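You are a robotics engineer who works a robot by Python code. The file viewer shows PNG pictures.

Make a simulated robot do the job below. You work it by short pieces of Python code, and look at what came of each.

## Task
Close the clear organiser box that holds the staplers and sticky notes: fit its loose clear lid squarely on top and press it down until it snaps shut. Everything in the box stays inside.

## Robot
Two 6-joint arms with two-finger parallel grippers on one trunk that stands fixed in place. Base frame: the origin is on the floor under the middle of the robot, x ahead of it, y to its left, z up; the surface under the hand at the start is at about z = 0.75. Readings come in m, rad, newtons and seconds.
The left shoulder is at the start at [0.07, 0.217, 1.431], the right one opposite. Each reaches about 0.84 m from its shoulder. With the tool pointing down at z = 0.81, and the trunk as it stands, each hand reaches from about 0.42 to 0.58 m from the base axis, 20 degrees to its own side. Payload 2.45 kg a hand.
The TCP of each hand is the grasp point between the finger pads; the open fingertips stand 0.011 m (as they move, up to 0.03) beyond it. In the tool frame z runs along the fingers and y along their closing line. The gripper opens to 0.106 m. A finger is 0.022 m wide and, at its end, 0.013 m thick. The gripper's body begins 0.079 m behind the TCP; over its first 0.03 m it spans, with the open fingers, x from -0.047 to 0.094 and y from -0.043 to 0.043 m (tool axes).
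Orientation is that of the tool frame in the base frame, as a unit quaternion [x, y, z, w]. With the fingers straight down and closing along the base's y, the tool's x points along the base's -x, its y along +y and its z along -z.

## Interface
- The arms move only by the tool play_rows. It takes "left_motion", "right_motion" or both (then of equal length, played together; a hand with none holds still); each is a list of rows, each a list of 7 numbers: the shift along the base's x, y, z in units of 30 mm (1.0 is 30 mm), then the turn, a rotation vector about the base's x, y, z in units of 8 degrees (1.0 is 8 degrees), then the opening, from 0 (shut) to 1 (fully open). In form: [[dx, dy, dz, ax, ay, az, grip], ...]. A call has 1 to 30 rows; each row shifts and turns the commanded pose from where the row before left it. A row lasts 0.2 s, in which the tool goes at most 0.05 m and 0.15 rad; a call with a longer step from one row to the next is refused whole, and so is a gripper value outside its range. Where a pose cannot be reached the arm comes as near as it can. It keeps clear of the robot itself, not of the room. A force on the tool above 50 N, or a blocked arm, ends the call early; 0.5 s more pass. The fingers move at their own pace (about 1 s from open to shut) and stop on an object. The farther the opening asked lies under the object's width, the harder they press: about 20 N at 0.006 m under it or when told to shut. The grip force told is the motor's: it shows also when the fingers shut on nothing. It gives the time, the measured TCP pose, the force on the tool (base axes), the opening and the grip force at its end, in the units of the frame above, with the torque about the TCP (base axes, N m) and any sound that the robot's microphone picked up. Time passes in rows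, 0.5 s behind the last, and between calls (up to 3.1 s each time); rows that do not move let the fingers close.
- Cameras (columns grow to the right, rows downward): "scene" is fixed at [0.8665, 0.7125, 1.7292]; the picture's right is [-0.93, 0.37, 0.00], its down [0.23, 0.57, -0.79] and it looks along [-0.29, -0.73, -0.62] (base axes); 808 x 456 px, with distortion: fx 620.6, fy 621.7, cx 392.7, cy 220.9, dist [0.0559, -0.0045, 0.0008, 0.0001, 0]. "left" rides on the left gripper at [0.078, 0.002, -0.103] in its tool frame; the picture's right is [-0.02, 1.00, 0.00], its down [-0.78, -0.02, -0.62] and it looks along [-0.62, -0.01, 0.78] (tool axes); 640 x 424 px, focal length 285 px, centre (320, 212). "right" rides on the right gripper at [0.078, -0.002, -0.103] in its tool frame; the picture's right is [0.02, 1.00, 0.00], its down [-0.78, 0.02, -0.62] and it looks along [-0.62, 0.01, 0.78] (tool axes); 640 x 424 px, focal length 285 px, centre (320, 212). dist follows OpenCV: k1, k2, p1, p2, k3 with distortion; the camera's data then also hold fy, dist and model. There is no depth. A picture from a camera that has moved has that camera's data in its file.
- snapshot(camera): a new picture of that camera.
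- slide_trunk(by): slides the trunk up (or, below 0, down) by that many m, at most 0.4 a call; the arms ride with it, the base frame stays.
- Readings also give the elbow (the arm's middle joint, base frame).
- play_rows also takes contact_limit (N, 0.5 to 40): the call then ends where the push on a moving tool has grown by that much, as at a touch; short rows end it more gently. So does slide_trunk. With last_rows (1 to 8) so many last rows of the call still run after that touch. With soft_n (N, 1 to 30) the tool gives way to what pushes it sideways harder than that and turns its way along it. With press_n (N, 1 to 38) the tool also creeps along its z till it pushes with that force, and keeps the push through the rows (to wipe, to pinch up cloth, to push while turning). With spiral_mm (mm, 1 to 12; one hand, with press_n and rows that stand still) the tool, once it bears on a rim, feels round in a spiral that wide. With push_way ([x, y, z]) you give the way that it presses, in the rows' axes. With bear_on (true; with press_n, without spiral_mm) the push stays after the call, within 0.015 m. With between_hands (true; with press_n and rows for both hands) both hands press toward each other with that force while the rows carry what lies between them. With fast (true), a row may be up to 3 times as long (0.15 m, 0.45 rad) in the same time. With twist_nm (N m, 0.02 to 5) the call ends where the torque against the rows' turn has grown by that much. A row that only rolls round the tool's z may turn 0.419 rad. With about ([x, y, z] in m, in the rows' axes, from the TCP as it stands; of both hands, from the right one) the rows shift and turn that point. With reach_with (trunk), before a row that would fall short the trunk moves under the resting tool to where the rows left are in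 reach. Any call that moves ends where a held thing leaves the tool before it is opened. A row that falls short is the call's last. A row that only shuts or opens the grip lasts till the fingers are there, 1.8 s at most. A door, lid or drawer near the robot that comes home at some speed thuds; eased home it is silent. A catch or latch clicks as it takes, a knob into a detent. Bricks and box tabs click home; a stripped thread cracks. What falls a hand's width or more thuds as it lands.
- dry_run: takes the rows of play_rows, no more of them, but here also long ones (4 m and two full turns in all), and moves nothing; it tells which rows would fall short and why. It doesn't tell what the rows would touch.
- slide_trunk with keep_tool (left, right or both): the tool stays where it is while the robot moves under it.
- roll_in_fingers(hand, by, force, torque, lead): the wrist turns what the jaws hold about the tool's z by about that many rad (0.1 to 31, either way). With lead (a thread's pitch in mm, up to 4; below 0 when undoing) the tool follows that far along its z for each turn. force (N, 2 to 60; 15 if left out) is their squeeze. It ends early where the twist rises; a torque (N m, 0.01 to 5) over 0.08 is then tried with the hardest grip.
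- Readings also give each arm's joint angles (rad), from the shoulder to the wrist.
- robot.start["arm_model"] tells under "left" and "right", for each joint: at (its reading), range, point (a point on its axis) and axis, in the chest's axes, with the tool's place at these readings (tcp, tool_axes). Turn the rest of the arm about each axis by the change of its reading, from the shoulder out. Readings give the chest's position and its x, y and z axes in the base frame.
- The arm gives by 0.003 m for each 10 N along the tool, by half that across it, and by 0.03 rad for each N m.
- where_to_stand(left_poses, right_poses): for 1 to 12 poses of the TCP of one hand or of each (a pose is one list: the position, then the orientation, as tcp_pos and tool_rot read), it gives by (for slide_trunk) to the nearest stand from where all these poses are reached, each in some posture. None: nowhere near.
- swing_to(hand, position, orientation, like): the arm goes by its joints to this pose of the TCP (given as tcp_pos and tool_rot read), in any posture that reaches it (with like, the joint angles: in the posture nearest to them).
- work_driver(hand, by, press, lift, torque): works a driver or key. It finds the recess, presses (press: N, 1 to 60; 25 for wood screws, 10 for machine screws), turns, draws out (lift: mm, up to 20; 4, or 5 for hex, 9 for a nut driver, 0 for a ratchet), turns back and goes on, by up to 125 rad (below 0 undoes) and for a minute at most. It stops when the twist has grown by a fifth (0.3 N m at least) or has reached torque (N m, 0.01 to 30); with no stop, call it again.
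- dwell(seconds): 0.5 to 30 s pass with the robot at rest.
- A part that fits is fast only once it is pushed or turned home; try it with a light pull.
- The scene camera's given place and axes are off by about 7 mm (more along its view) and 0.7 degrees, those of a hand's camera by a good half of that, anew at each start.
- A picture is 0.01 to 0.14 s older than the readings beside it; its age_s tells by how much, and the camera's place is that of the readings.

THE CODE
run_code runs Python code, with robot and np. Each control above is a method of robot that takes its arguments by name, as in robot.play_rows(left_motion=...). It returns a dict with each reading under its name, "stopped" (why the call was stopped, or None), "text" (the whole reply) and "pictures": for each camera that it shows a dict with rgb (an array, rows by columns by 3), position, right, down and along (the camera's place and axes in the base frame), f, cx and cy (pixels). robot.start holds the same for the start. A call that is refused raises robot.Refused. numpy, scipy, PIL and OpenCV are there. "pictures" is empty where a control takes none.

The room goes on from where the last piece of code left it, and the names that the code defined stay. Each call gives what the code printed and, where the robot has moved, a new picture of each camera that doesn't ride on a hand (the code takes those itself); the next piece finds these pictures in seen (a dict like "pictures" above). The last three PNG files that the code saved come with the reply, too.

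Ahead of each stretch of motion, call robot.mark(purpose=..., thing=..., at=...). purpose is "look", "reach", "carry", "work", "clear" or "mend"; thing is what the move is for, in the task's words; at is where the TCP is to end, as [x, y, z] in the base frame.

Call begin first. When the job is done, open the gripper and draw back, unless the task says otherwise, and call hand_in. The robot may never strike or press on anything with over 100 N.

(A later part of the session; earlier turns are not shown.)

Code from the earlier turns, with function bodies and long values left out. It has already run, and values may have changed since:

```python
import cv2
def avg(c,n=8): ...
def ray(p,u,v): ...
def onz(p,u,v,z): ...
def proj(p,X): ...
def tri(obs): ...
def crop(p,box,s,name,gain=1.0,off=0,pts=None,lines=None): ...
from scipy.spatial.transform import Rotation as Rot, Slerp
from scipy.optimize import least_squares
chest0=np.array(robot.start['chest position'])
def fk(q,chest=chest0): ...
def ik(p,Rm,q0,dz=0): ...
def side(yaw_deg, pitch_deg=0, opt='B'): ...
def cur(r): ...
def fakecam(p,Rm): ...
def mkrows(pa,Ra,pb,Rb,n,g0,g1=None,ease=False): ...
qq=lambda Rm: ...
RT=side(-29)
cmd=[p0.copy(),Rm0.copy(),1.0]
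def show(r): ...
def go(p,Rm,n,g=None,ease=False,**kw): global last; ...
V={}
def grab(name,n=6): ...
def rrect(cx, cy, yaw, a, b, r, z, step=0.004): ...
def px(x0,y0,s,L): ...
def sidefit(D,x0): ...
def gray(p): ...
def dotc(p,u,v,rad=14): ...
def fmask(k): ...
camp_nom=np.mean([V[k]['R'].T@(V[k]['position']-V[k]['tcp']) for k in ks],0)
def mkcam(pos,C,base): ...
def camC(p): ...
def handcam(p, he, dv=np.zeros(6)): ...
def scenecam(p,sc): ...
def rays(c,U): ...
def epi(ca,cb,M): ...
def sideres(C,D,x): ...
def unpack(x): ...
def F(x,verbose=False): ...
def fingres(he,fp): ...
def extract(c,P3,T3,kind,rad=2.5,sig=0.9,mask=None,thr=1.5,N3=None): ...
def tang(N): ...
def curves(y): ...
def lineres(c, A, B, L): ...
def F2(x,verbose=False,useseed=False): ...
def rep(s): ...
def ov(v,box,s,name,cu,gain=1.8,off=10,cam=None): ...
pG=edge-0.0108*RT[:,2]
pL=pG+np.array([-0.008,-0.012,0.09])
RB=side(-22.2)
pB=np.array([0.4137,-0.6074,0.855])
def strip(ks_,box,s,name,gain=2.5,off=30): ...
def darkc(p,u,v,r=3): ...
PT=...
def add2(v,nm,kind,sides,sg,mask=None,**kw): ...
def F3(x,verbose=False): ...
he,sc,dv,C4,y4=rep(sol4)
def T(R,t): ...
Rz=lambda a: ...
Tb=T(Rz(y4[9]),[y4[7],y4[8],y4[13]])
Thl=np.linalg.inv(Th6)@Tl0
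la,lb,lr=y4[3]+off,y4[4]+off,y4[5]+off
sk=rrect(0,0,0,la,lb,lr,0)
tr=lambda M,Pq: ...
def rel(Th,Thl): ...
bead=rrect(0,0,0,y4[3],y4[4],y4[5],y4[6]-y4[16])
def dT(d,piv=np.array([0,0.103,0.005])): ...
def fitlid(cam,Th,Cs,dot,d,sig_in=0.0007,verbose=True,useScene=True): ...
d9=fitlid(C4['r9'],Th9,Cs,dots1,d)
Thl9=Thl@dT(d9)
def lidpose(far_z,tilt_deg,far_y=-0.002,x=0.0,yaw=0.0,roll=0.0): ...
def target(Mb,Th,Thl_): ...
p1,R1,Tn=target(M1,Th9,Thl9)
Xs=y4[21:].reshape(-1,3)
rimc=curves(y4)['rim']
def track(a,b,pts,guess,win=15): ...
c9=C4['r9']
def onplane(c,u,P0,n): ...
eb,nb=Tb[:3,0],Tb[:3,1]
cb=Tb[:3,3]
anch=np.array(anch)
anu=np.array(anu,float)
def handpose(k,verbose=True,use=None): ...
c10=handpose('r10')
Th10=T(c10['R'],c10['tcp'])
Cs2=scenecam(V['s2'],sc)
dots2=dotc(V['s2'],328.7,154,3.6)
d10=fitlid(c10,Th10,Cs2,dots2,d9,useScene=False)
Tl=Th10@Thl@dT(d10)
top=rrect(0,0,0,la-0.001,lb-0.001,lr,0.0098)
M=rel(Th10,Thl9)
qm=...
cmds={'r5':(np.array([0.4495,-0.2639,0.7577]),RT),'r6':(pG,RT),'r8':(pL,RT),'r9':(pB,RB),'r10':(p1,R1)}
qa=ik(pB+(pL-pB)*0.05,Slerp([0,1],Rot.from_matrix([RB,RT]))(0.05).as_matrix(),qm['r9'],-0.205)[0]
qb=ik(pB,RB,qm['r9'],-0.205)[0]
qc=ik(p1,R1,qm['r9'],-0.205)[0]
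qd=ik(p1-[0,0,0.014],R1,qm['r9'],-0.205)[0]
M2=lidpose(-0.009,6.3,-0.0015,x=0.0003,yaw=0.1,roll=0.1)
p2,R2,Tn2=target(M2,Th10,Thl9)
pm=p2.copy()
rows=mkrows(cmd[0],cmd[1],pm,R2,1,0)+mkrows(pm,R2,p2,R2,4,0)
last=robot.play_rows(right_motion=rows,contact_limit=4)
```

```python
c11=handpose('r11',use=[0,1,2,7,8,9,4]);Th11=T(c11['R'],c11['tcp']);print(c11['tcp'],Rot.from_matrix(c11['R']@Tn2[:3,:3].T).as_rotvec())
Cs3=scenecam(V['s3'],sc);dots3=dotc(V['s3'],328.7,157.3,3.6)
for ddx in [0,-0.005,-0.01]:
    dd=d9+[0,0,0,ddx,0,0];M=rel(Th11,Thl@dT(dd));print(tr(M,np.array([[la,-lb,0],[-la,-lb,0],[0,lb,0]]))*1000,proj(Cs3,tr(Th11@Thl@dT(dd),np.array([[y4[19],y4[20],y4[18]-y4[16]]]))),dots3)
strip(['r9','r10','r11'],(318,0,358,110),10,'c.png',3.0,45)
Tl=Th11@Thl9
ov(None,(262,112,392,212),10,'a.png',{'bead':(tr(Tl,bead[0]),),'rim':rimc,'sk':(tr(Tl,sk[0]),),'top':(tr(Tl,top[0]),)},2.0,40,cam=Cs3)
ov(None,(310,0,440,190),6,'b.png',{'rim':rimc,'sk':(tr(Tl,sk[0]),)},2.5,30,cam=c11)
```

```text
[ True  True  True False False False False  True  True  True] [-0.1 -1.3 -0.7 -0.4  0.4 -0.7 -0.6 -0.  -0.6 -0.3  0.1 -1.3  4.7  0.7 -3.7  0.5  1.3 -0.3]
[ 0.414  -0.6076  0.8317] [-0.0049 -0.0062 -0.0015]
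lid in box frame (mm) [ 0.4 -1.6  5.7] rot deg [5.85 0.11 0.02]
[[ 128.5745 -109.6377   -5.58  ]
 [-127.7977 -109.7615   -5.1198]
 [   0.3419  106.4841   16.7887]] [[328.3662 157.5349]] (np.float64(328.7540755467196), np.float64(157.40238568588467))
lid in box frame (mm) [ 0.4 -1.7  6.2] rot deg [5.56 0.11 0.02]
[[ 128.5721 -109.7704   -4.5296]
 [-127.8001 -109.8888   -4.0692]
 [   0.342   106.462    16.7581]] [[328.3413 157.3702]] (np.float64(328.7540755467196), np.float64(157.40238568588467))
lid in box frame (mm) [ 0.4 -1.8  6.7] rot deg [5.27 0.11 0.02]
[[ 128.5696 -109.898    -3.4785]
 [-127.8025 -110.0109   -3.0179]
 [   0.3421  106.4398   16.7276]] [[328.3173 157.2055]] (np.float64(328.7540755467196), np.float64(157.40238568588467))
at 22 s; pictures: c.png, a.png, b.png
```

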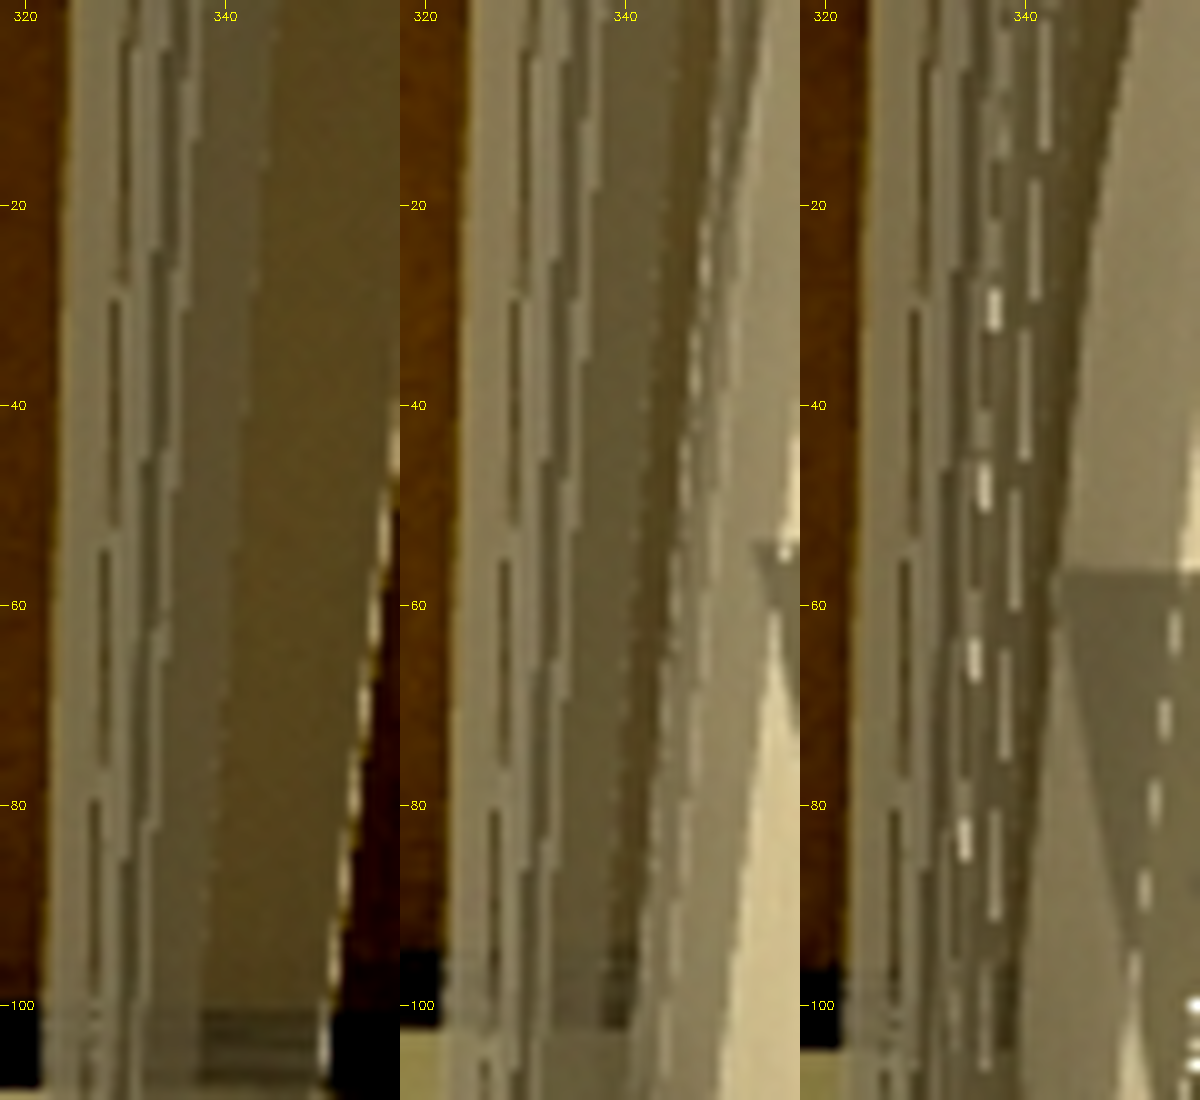

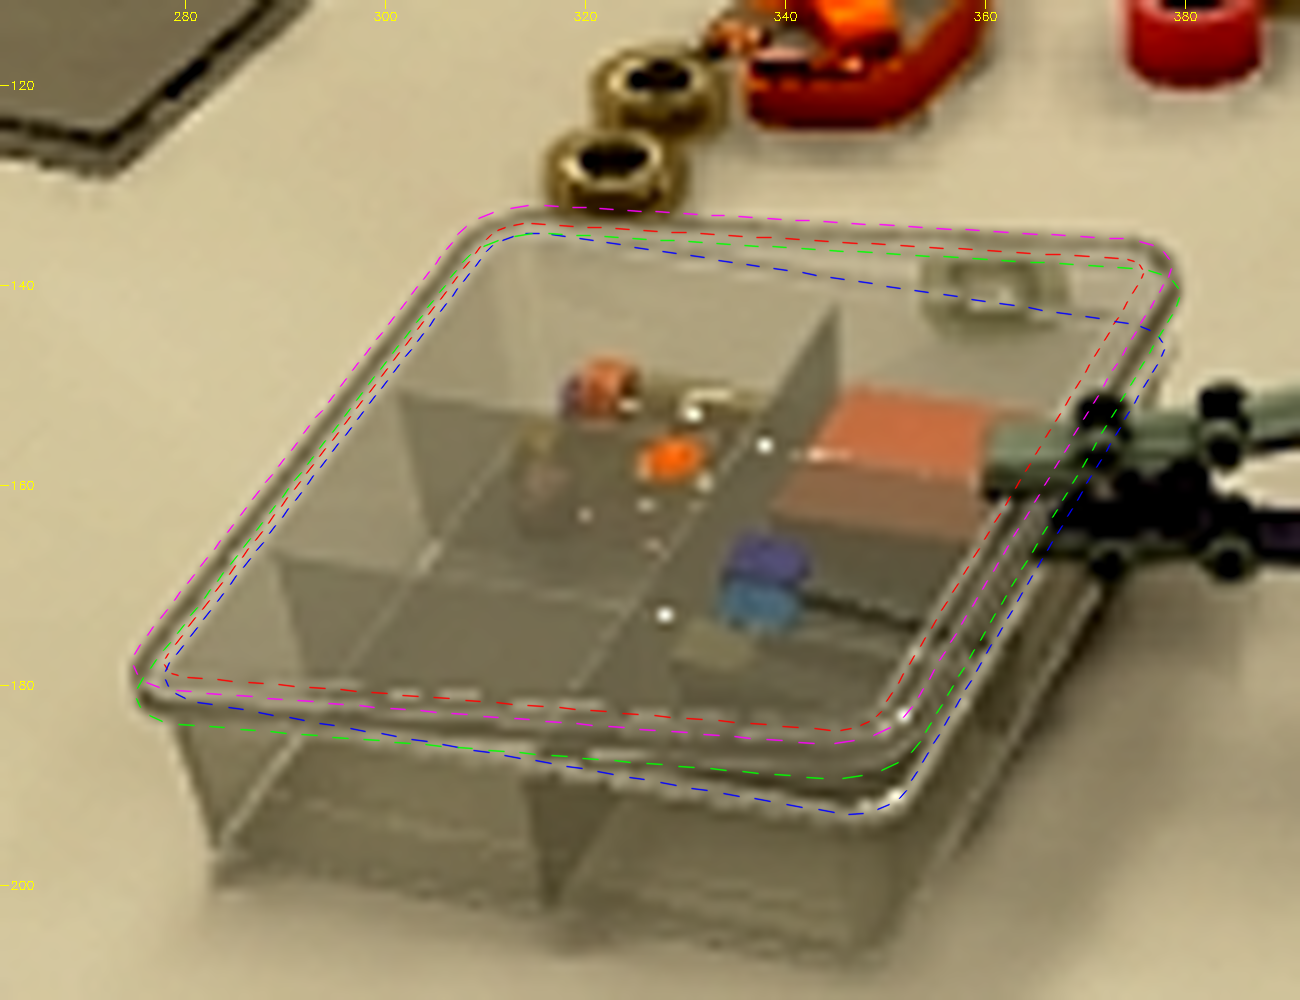

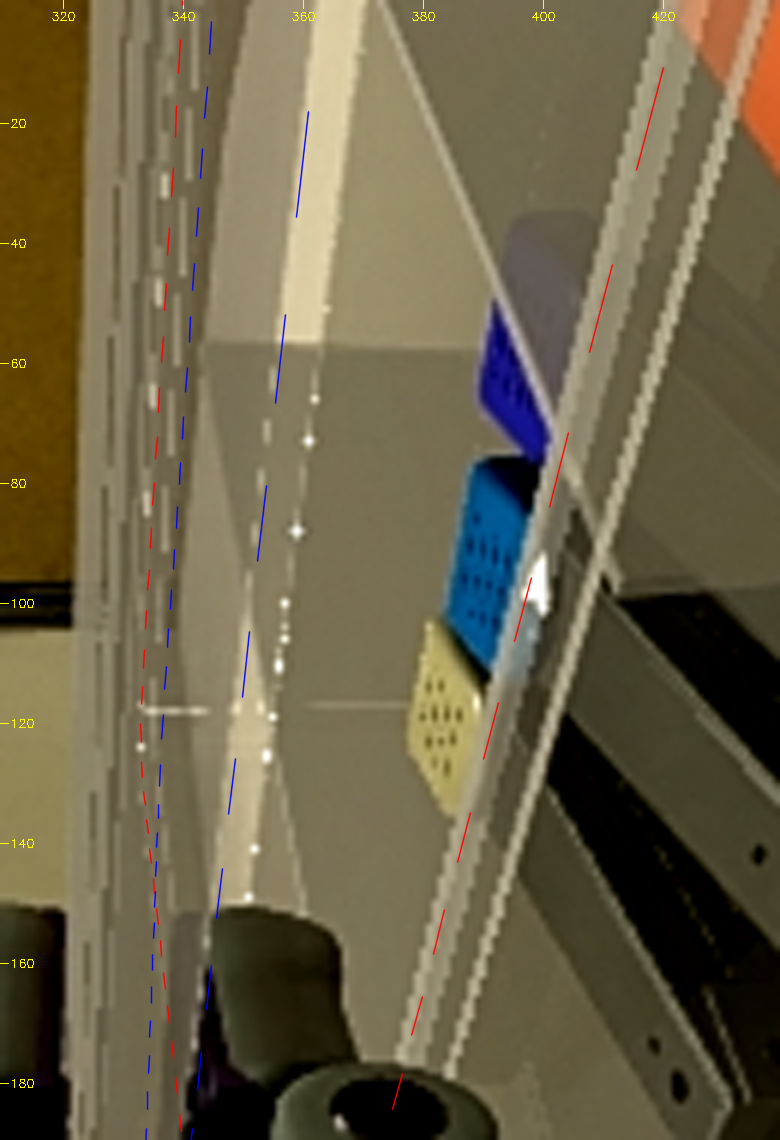

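```python
pa=cmd[0]+[0,0,0.004];pb=pa+nb*0.028+[0,0,0.001];pc=pb+nb*0.012
robot.mark(purpose='clear',thing='clear lid',at=list(pc))
rows=mkrows(cmd[0],R2,pa,R2,1,0.15)+[[0,0,0,0,0,0,0.15]]*2+mkrows(pa,R2,pb,R2,8,0.15)+mkrows(pb,R2,pc,R2,2,0.15)
last=robot.play_rows(right_motion=rows);cmd[:]=[pc,R2,0.15];show(last)
grab('r12');V['s4']=avg('scene',10)
crop(V['r12'],(280,0,540,300),4,'a.png',2.0,20)
crop(V['s4'],(262,112,402,212),9,'b.png',2.0,40)
```

```text
stopped None | p [ 0.384  -0.5834  0.8347] F [0.0, -0.1, -0.3] T [0.01, 0.03, -0.01] w 0.0152 gf 0.1 q [-0.819, 1.014, 0.0, 1.543, -1.627, -0.836, 1.281]
  > right joints allow a turn about the tool's z of: [1.745, -4.189]
at 25 s; pictures: scene, a.png, b.png
```

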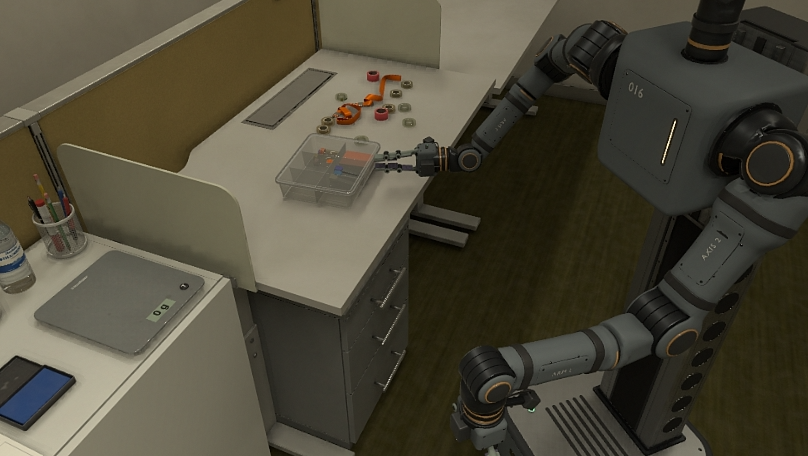

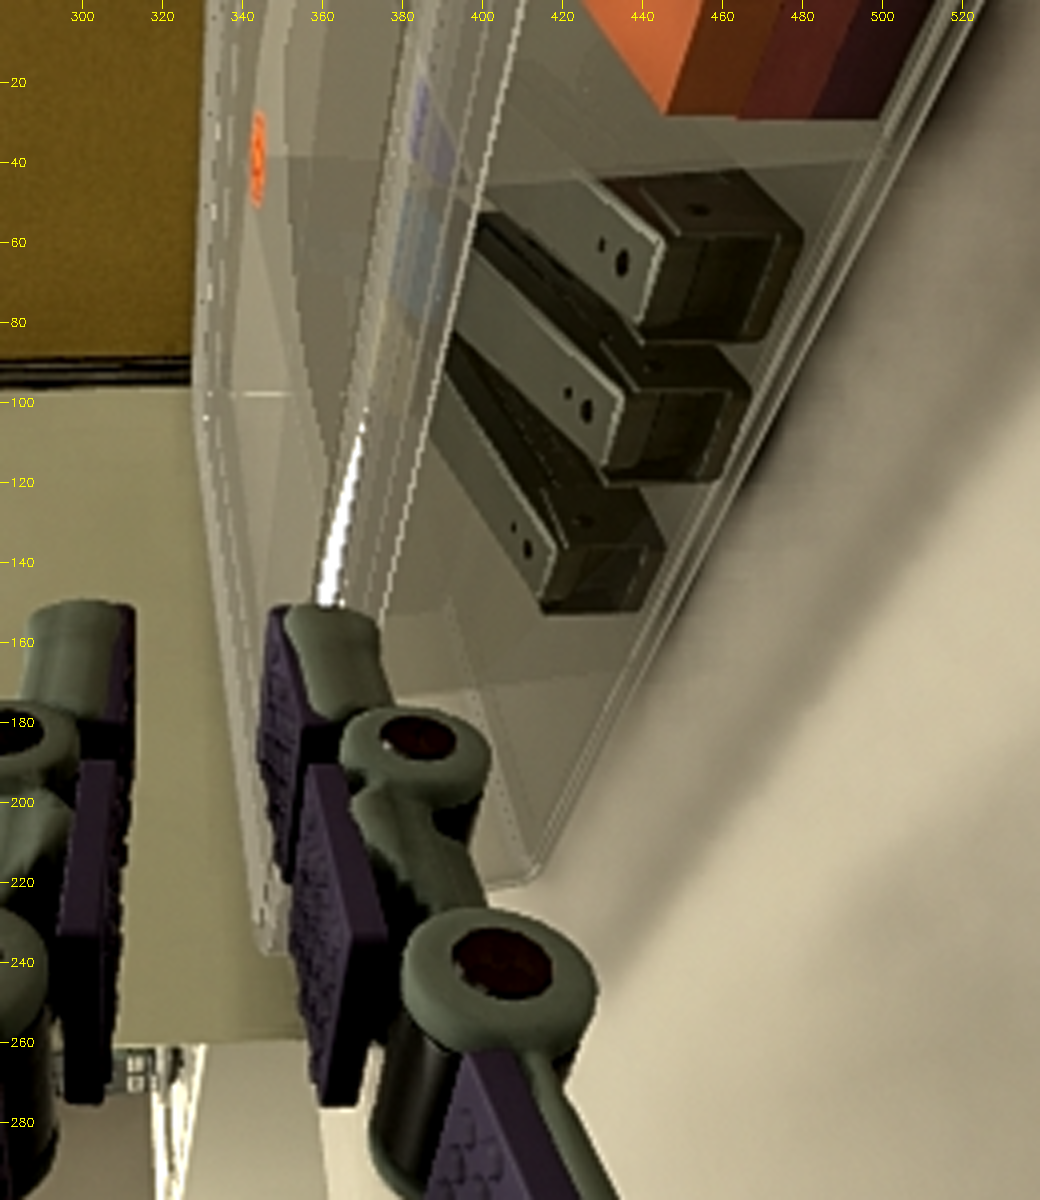

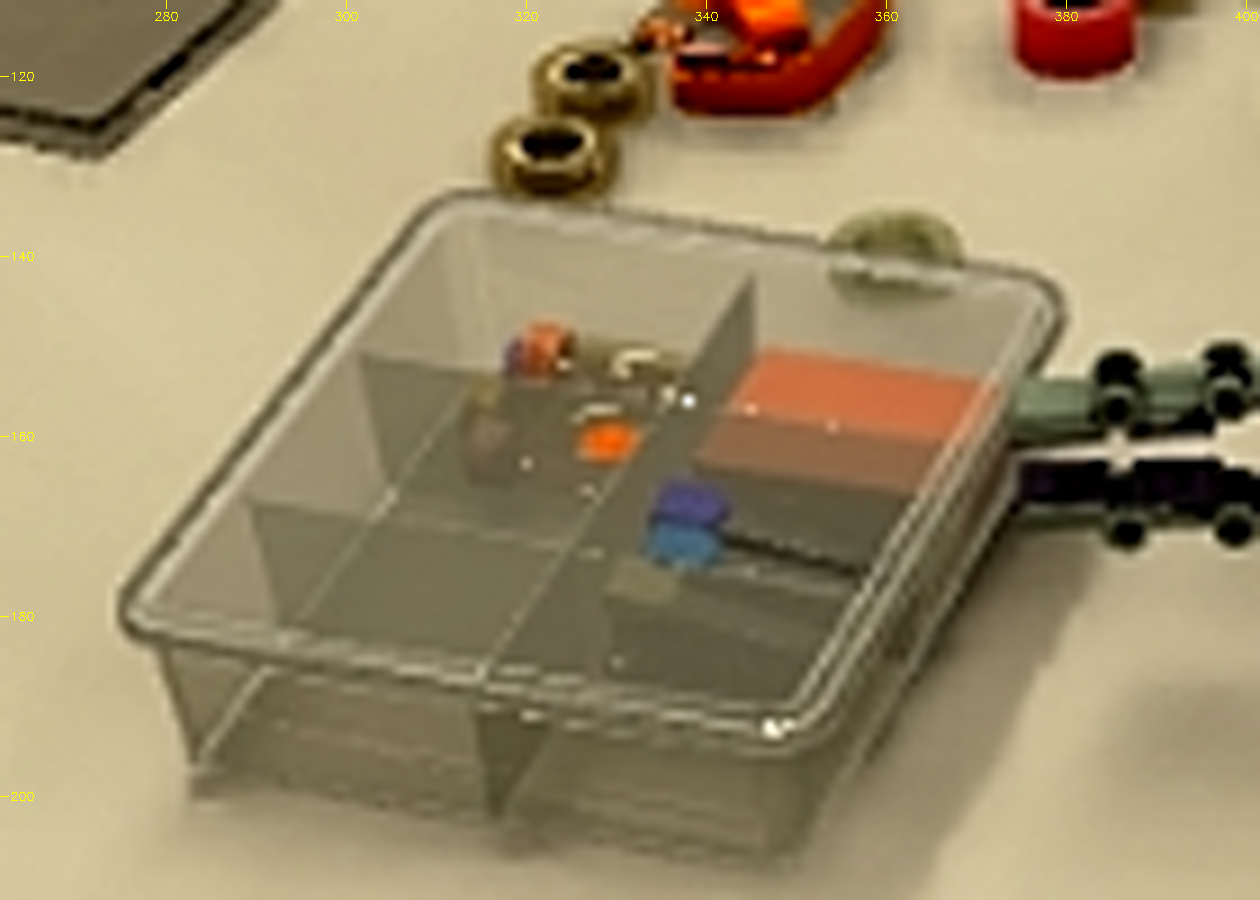

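```python
PT12=[darkc(V['r12'],435,65.3,4),darkc(V['r12'],426.2,102.3,4),darkc(V['r12'],411.3,137,3)]
def posefit(k,U,X,extra=None):
    def f(dv): return np.r_[dv[:3]/0.001,dv[3:]/0.003,((proj(handcam(V[k],he,dv),X)-U)/0.5).ravel()]
    s=least_squares(f,np.zeros(6),loss='soft_l1',x_scale=0.001);print(s.fun.round(1));return handcam(V[k],he,s.x)
c12=posefit('r12',np.array(PT12),anch[:3])
Cs4=scenecam(V['s4'],sc);ds4=dotc(V['s4'],329,160.7,3.6);d12=dotc(V['r12'],344,39)
X,res=tri([(c12,*d12),(Cs4,*ds4)]);print('dot in box frame',tr(np.linalg.inv(Tb),X[None])*1000,res, 'dot in lid',y4[19:21],y4[18]-y4[16])
Tl=Tb@T(np.eye(3),[0,0,-0.0053])
ov(None,(262,112,392,212),10,'a.png',{'bead':(tr(Tl,bead[0]),),'rim':rimc,'sk':(tr(Tl,sk[0]),),'top':(tr(Tl,top[0]),)},2.0,40,cam=Cs4)
ov(None,(315,0,425,160),7,'b.png',{'rim':rimc,'sk':(tr(Tl,sk[0]),),'top':(tr(Tl,top[0]),)},2.5,30,cam=c12)
qnow=np.array(last['right_joint angles'])
def presspose(heading,pitch,roll):
    return Rot.from_rotvec(side(heading,pitch)[:,2]*np.radians(roll)).as_matrix()@side(heading,pitch)
ctr=cb+[0,0,0.003]
for pitch in[45,55,65,75]:
  for roll in [0,-45,-90]:
    Rp=presspose(-38,pitch,roll);pp=ctr-0.03*Rp[:,2]+[0,0,0.006]
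    q,e,J=ik(pp,Rp,qnow,-0.205);print(pitch,roll,q.round(2),round(e,4),J[3].round(2),'cam z',(pp+Rp@camp_nom).round(3),round(np.degrees(Rot.from_matrix(Rp@R2.T).magnitude())))
```

```text
[-0.6 -2.1 -0.9 -0.   0.1 -0.3  0.  -0.4  0.7  0.4 -0.5 -0.2]
dot in box frame [[-0.8778 -1.9616  3.2379]] [array([-0.3, -0.2]), array([-0. ,  0.1])] dot in lid [ 0.0005 -0.0004] 0.008333990666638647
45 0 [-1.13  2.02  0.    1.37  0.04 -0.29  0.96] 0.0 [ 0.2  -0.49  1.25] cam z [ 0.386 -0.683  0.914] 45
45 -45 [-1.13  2.02  0.    1.37  0.04 -0.29  0.18] 0.0 [ 0.2  -0.49  1.25] cam z [ 0.432 -0.688  0.953] 59
45 -90 [-0.2   1.12  0.    1.37 -2.54  0.64  0.82] 0.0 [ 0.07 -0.49  1.09] cam z [ 0.479 -0.652  0.968] 93
55 0 [-1.12  2.07  0.    1.26  1.35 -0.13 -0.29] 0.0 [ 0.21 -0.48  1.26] cam z [ 0.4   -0.694  0.929] 54
55 -45 [-1.12  2.07  0.    1.26 -1.79  0.13  2.06] 0.0 [ 0.21 -0.48  1.26] cam z [ 0.451 -0.703  0.961] 65
55 -90 [-1.12  2.07  0.    1.26 -1.79  0.13  1.28] 0.0 [ 0.21 -0.48  1.26] cam z [ 0.5   -0.669  0.973] 96
65 0 [-1.15  2.13  0.    1.13 -0.67  0.31  1.79] 0.0061 [ 0.23 -0.47  1.26] cam z [ 0.417 -0.707  0.94 ] 64
65 -45 [-1.15  2.13  0.    1.13 -0.67  0.31  1.01] 0.0061 [ 0.23 -0.47  1.26] cam z [ 0.471 -0.718  0.964] 72
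65 -90 [-1.15  2.13  0.    1.13 -0.67  0.31  0.22] 0.0061 [ 0.23 -0.47  1.26] cam z [ 0.521 -0.685  0.973] 99
75 0 [-1.15  2.16  0.    1.05 -0.52  0.5   1.66] 0.0241 [ 0.23 -0.47  1.27] cam z [ 0.434 -0.72   0.948] 73
75 -45 [-1.15  2.16  0.    1.05 -0.52  0.5   0.88] 0.0242 [ 0.23 -0.47  1.27] cam z [ 0.491 -0.734  0.962] 79
75 -90 [-1.15  2.16  0.    1.05 -0.52  0.5   0.09] 0.0242 [ 0.23 -0.47  1.27] cam z [ 0.542 -0.702  0.968] 103
at 25 s; pictures: a.png, b.png
```

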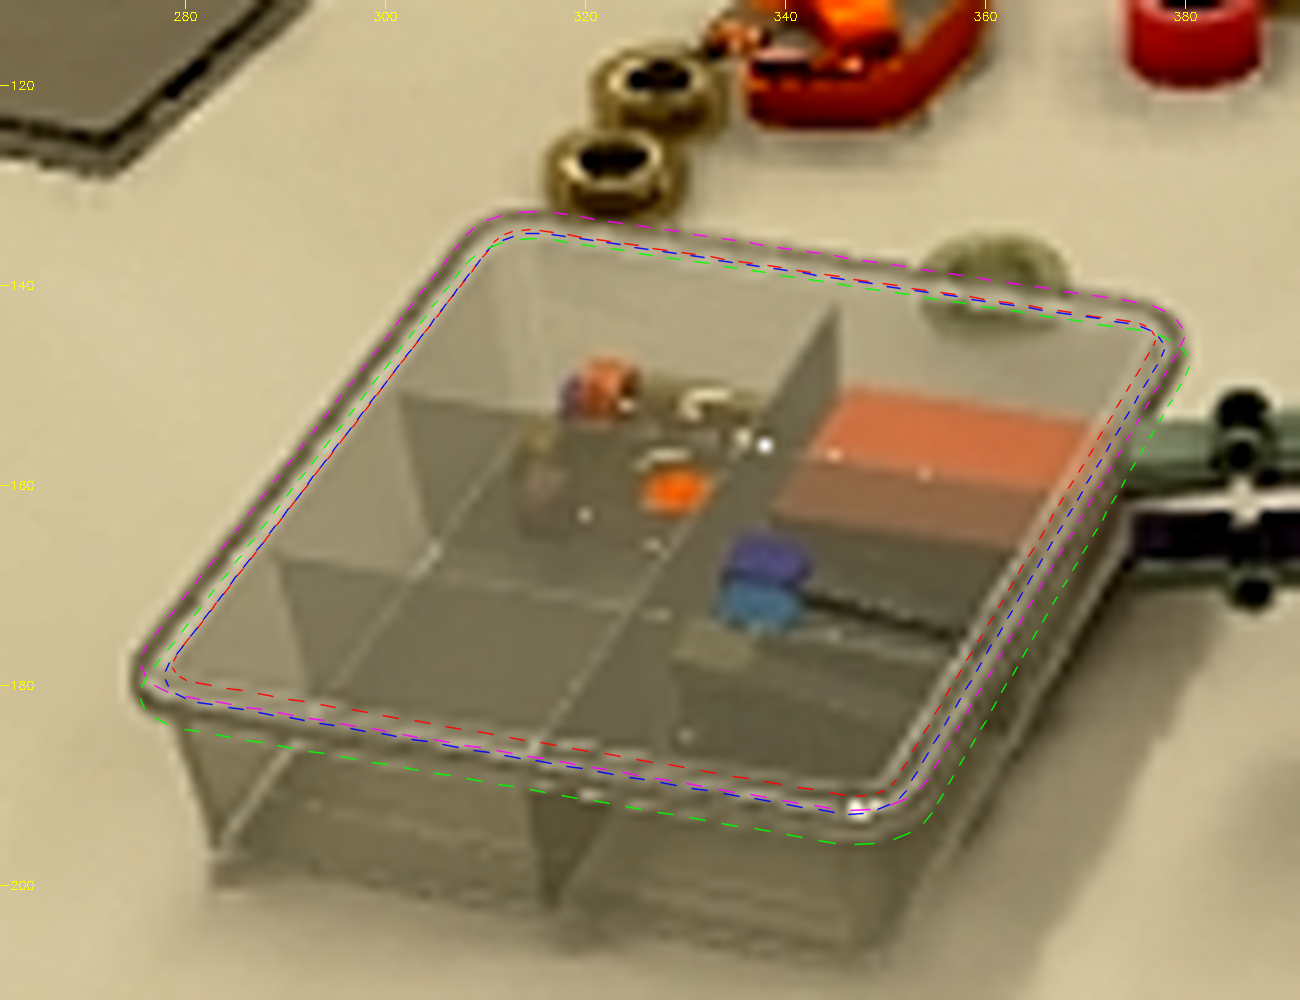

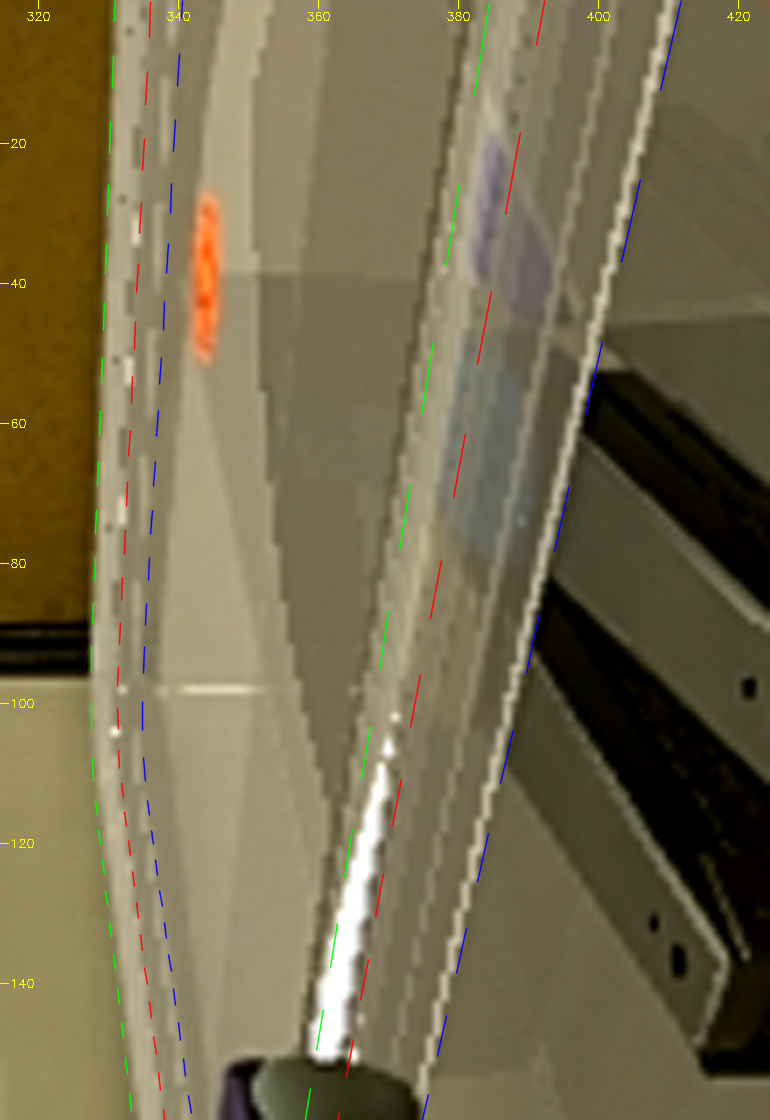

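```python
def path(pp,Rp,n=14):
    # bezier up and over
    P0=cmd[0];P3=pp;P1=P0+[0,0,0.07];P2=P3+[-0.01,0.01,0.045]
    S=Slerp([0,1],Rot.from_matrix([cmd[1],Rp]));out=[]
    for t in np.linspace(0,1,n+1):
        s=0.6*t+0.4*(0.5-0.5*np.cos(np.pi*t))
        out.append(((1-s)**3*P0+3*s*(1-s)**2*P1+3*s*s*(1-s)*P2+s**3*P3,S(s).as_matrix()))
    return out
def rows_of(pt,g0,g1):
    return sum([mkrows(*pt[i],*pt[i+1],1,g0+(g1-g0)*min(1,(i+1)/4)) for i in range(len(pt)-1)],[])
for h in[-40,-50,-60]:
  for pitch in[58,68]:
    for roll in[0,-40]:
        Rp=presspose(h,pitch,roll);pp=ctr-0.03*Rp[:,2]+[0,0,0.015]
        pt=path(pp,Rp)+[(pp-[0,0,0.03],Rp)];q=qnow;Q=[q];E=0
        for p_,R_ in pt[1:]:
            q,e,J=ik(p_,R_,q,-0.205);Q.append(q);E=max(E,e)
        Q=np.array(Q)
        print(h,pitch,roll,'err',round(E,4),'end',Q[-2].round(2),'maxstep',np.abs(np.diff(Q,axis=0)).max(0).round(2),'min|J6|',np.abs(Q[:,5]).min().round(2),'maxJ2',Q[:,1].max().round(2))
```

```text
-40 58 0 err 0.042 end [-1.09  2.08  0.    1.24  1.79 -0.2  -0.7 ] maxstep [0.17 0.25 0.   0.09 0.4  0.14 0.39] min|J6| 0.14 maxJ2 2.09
-40 58 -40 err 0.0487 end [-1.09  2.08  0.    1.24  1.79 -0.2  -1.4 ] maxstep [0.22 0.3  0.   0.08 0.65 0.19 0.7 ] min|J6| 0.14 maxJ2 2.09
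-40 68 0 err 0.0485 end [-1.15  2.15  0.    1.08  2.53 -0.4  -1.36] maxstep [0.32 0.32 0.   0.12 0.55 0.2  0.53] min|J6| 0.3 maxJ2 2.15
-40 68 -40 err 0.0558 end [-1.15  2.15  0.    1.08  2.53 -0.4  -2.06] maxstep [0.31 0.31 0.   0.11 1.1  0.26 1.15] min|J6| 0.27 maxJ2 2.15
-50 58 0 err 0.0365 end [-1.12  2.15  0.    1.24  1.6  -0.28 -0.29] maxstep [0.25 0.3  0.   0.09 0.32 0.16 0.29] min|J6| 0.23 maxJ2 2.15
-50 58 -40 err 0.0455 end [-1.12  2.15  0.    1.24  1.6  -0.28 -0.99] maxstep [0.22 0.3  0.   0.08 0.43 0.18 0.47] min|J6| 0.23 maxJ2 2.15
-50 68 0 err 0.0444 end [-1.15  2.18  0.    1.1   2.36 -0.42 -1.01] maxstep [0.25 0.32 0.   0.12 0.5  0.19 0.41] min|J6| 0.33 maxJ2 2.18
-50 68 -40 err 0.0531 end [-1.15  2.18  0.    1.1   2.36 -0.42 -1.71] maxstep [0.35 0.36 0.   0.11 0.74 0.21 0.78] min|J6| 0.32 maxJ2 2.18
-60 58 0 err 0.0318 end [-1.15  2.22  0.    1.23  1.61 -0.37 -0.08] maxstep [0.15 0.23 0.   0.1  0.31 0.13 0.24] min|J6| 0.32 maxJ2 2.22
-60 58 -40 err 0.0422 end [-1.15  2.22  0.    1.23  1.61 -0.37 -0.78] maxstep [0.26 0.31 0.   0.1  0.37 0.18 0.39] min|J6| 0.32 maxJ2 2.22
-60 68 0 err 0.0399 end [-1.15  2.21  0.    1.11  2.24 -0.45 -0.71] maxstep [0.2  0.29 0.   0.13 0.47 0.17 0.33] min|J6| 0.37 maxJ2 2.21
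-60 68 -40 err 0.0507 end [-1.15  2.21  0.    1.11  2.24 -0.45 -1.41] maxstep [0.23 0.31 0.   0.12 0.56 0.18 0.58] min|J6| 0.36 maxJ2 2.21
at 25 s; pictures: none, as the robot has not moved
```

```python
def path(P0,R0_,pp,Rp,n=12):
    P3=pp;P1=P0+(P3-P0)*0.4+[0,0,0.02];P2=P3+[-0.008,0.008,0.025]
    S=Slerp([0,1],Rot.from_matrix([R0_,Rp]));out=[]
    for t in np.linspace(0,1,n+1):
        s=0.6*t+0.4*(0.5-0.5*np.cos(np.pi*t))
        out.append(((1-s)**3*P0+3*s*(1-s)**2*P1+3*s*s*(1-s)*P2+s**3*P3,S(s).as_matrix()))
    return out
for up in[0.06,0.09]:
 for h in[-45,-58]:
  for pitch in[58,66]:
    for roll in[0]:
        Rp=presspose(h,pitch,roll);pp=ctr-0.03*Rp[:,2]+[0,0,0.015]
        pt=path(cmd[0]+[0,0,up],cmd[1],pp,Rp)+[(pp-[0,0,0.03],Rp)];q=qnow;Q=[q];E=0
        for p_,R_ in pt[1:]:
            q,e,J=ik(p_,R_,q,-0.205+up);Q.append(q);E=max(E,e)
        Q=np.array(Q)
        print(up,h,pitch,roll,'err',round(E,4),'end',Q[-2].round(2),'maxstep',np.abs(np.diff(Q,axis=0)).max(0).round(2),'min|J6|',np.abs(Q[:,5]).min().round(2),'maxJ2',Q[:,1].max().round(2))
```

```text
0.06 -45 58 0 err 0.0 end [ 0.16  0.88  0.    1.08  0.61 -0.92 -1.05] maxstep [0.16 0.08 0.   0.11 0.46 0.12 0.53] min|J6| 0.44 maxJ2 1.28
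0.06 -45 66 0 err 0.0 end [ 0.34  0.85  0.    0.91  0.65 -1.06 -1.22] maxstep [0.2  0.11 0.   0.13 0.56 0.16 0.67] min|J6| 0.41 maxJ2 1.39
0.06 -58 58 0 err 0.0 end [ 0.24  0.81  0.    1.06  0.41 -1.03 -0.8 ] maxstep [0.16 0.08 0.   0.11 0.35 0.11 0.38] min|J6| 0.55 maxJ2 1.22
0.06 -58 66 0 err 0.0 end [ 0.4   0.8   0.    0.89  0.49 -1.12 -0.96] maxstep [0.19 0.1  0.   0.13 0.42 0.14 0.47] min|J6| 0.52 maxJ2 1.31
0.09 -45 58 0 err 0.0 end [ 0.21  0.82  0.    0.97  0.57 -0.85 -1.11] maxstep [0.14 0.06 0.   0.14 0.45 0.11 0.51] min|J6| 0.39 maxJ2 1.16
0.09 -45 66 0 err 0.0 end [ 0.39  0.79  0.    0.78  0.61 -0.98 -1.28] maxstep [0.18 0.08 0.   0.18 0.52 0.14 0.58] min|J6| 0.38 maxJ2 1.23
0.09 -58 58 0 err 0.0 end [ 0.29  0.75  0.    0.95  0.36 -0.95 -0.83] maxstep [0.15 0.06 0.   0.14 0.36 0.1  0.38] min|J6| 0.51 maxJ2 1.12
0.09 -58 66 0 err 0.0 end [ 0.45  0.75  0.    0.76  0.45 -1.03 -1.  ] maxstep [0.17 0.08 0.   0.19 0.43 0.13 0.46] min|J6| 0.49 maxJ2 1.19
at 25 s; pictures: none, as the robot has not moved
```

```python
Rp=presspose(-58,66,0)
tipoff=0.029*Rp[:,2]+0.010*Rp[:,1]
lidtop=cb+[0,0,0.004]
pp=lidtop-tipoff+[0,0,0.010];print(pp)
robot.mark(purpose='reach',thing='clear lid',at=list(pp))
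last=robot.slide_trunk(by=0.06);show(last)
cmd[0]=0.5*(np.array(last['right_tcp_pos'])+c12['tcp']+[0,0,0.06])
pt=path(cmd[0],cmd[1],pp,Rp,14);rows=rows_of(pt,0.15,0.0)
print(min((p_+0.03*R_[:,2]+0.013*R_[:,1])[2] for p_,R_ in pt),np.abs(np.array(rows)).max(0))
t=robot.dry_run(right_motion=rows+[[0,0,-0.7,0,0,0,0]])['text'];print(t)
if 'every row' in t:
    last=robot.play_rows(right_motion=rows);cmd[:]=[pp,Rp,0.0];show(last)
    grab('r13');V['s5']=avg('scene',6)
    crop(V['r13'],(0,0,640,424),2,'a.png',1.8,10)
    crop(V['s5'],(262,92,402,212),8,'b.png',2.0,40)
```

```text
[ 0.5065 -0.6757  0.8537]
stopped None | p [ 0.3843 -0.5832  0.8949] F [0.9, 0.1, -0.2] T [-0.02, -0.01, 0.02] w 0.0152 gf 0.1 q [-0.817, 1.014, 0.0, 1.545, -1.627, -0.834, 1.279]
0.8210369214874769 [0.4343 0.3226 0.1648 0.4384 0.5434 0.3433 0.1125]
every row is in reach
stopped None | p [ 0.5072 -0.676   0.8536] F [-0.1, -0.3, -0.2] T [0.02, -0.01, 0.02] w 0.0 gf 16.3 q [0.445, 0.796, 0.0, 0.836, 0.482, -1.101, -0.997]
  > right joints allow a turn about the tool's z of: [4.014, -1.92]
at 30 s; pictures: scene, a.png, b.png
```

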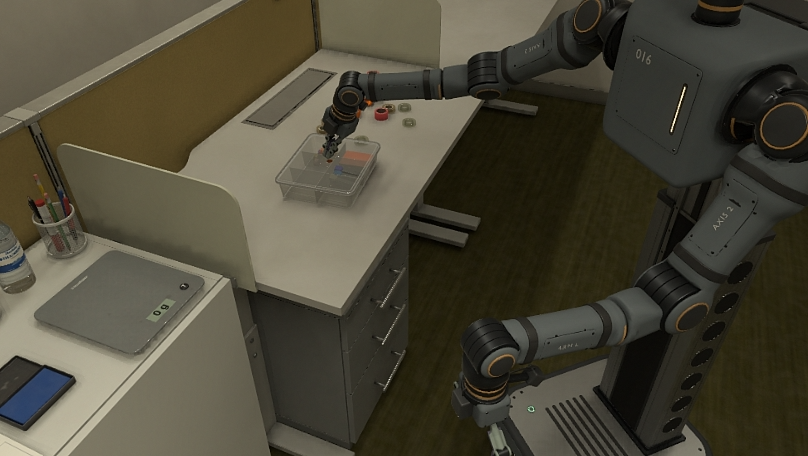

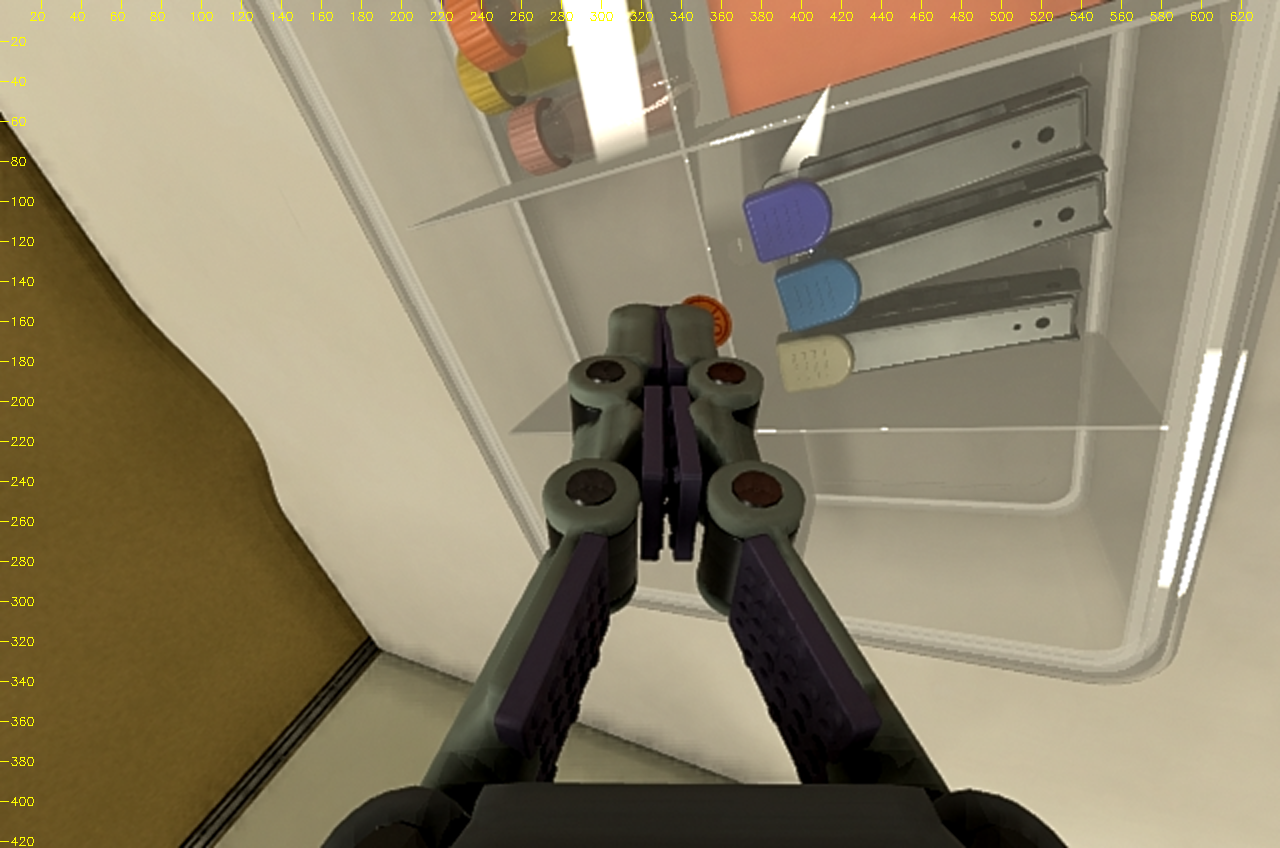

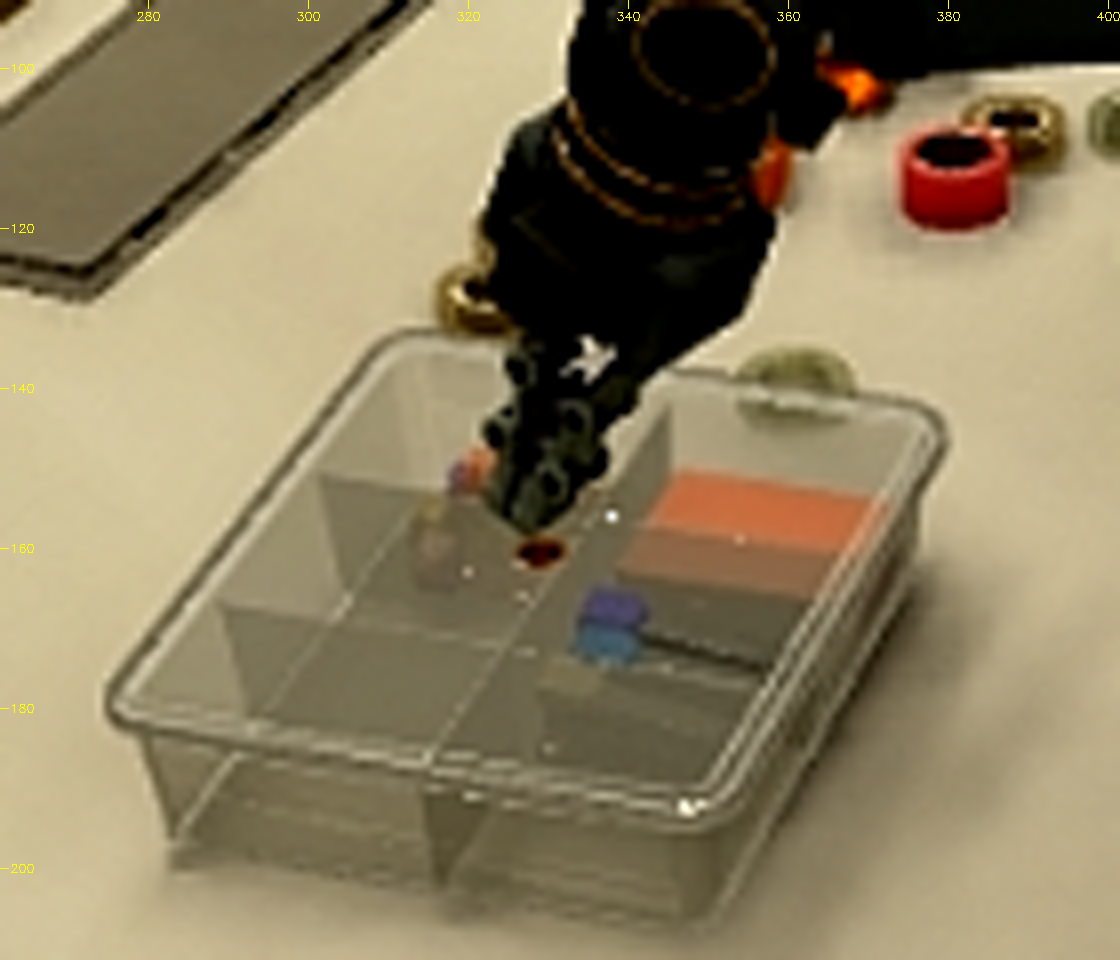

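```python
robot.mark(purpose='work',thing='clear lid',at=list(pp-[0,0,0.014]))
last=robot.play_rows(right_motion=[[0,0,-0.13,0,0,0,0]]*5,contact_limit=3);show(last)
zt=last['right_tcp_pos'][2]
if last['stopped']:
    last=robot.play_rows(right_motion=[[0,0,0,0,0,0,0]]*10,press_n=30,push_way=[0,0,-1]);show(last)
    grab('r14');V['s6']=avg('scene',6)
    crop(V['r14'],(0,0,640,424),2,'a.png',1.8,10)
    crop(V['s6'],(262,92,402,212),8,'b.png',2.0,40)
```

```text
stopped stopped in row 5 (right hand): the force on the tool changed by as much as was asked; the commanded pose now lies on the row's line, as far along as the tool got | p [ 0.5067 -0.6784  0.8429] F [0.5, 0.9, 1.3] T [0.02, -0.06, -0.02] w 0.0 gf 16.5 q [0.468, 0.777, 0.0, 0.782, 0.468, -1.068, -1.018]
  > right joints allow a turn about the tool's z of: [4.014, -1.92]
  > stopped in row 5 (right hand): the force on the tool changed by as much as was asked; the commanded pose now lies on the row's line, as far along as the tool got
stopped None | p [ 0.5073 -0.675   0.8377] F [-6.2, 1.3, 30.5] T [0.01, 0.1, 0.01] w 0.0 gf 16.8 q [0.515, 0.752, 0.0, 0.698, 0.433, -1.019, -1.042]
  > right joints allow a turn about the tool's z of: [4.014, -1.92]
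  > heard: snap
at 34 s; pictures: scene, a.png, b.png
```

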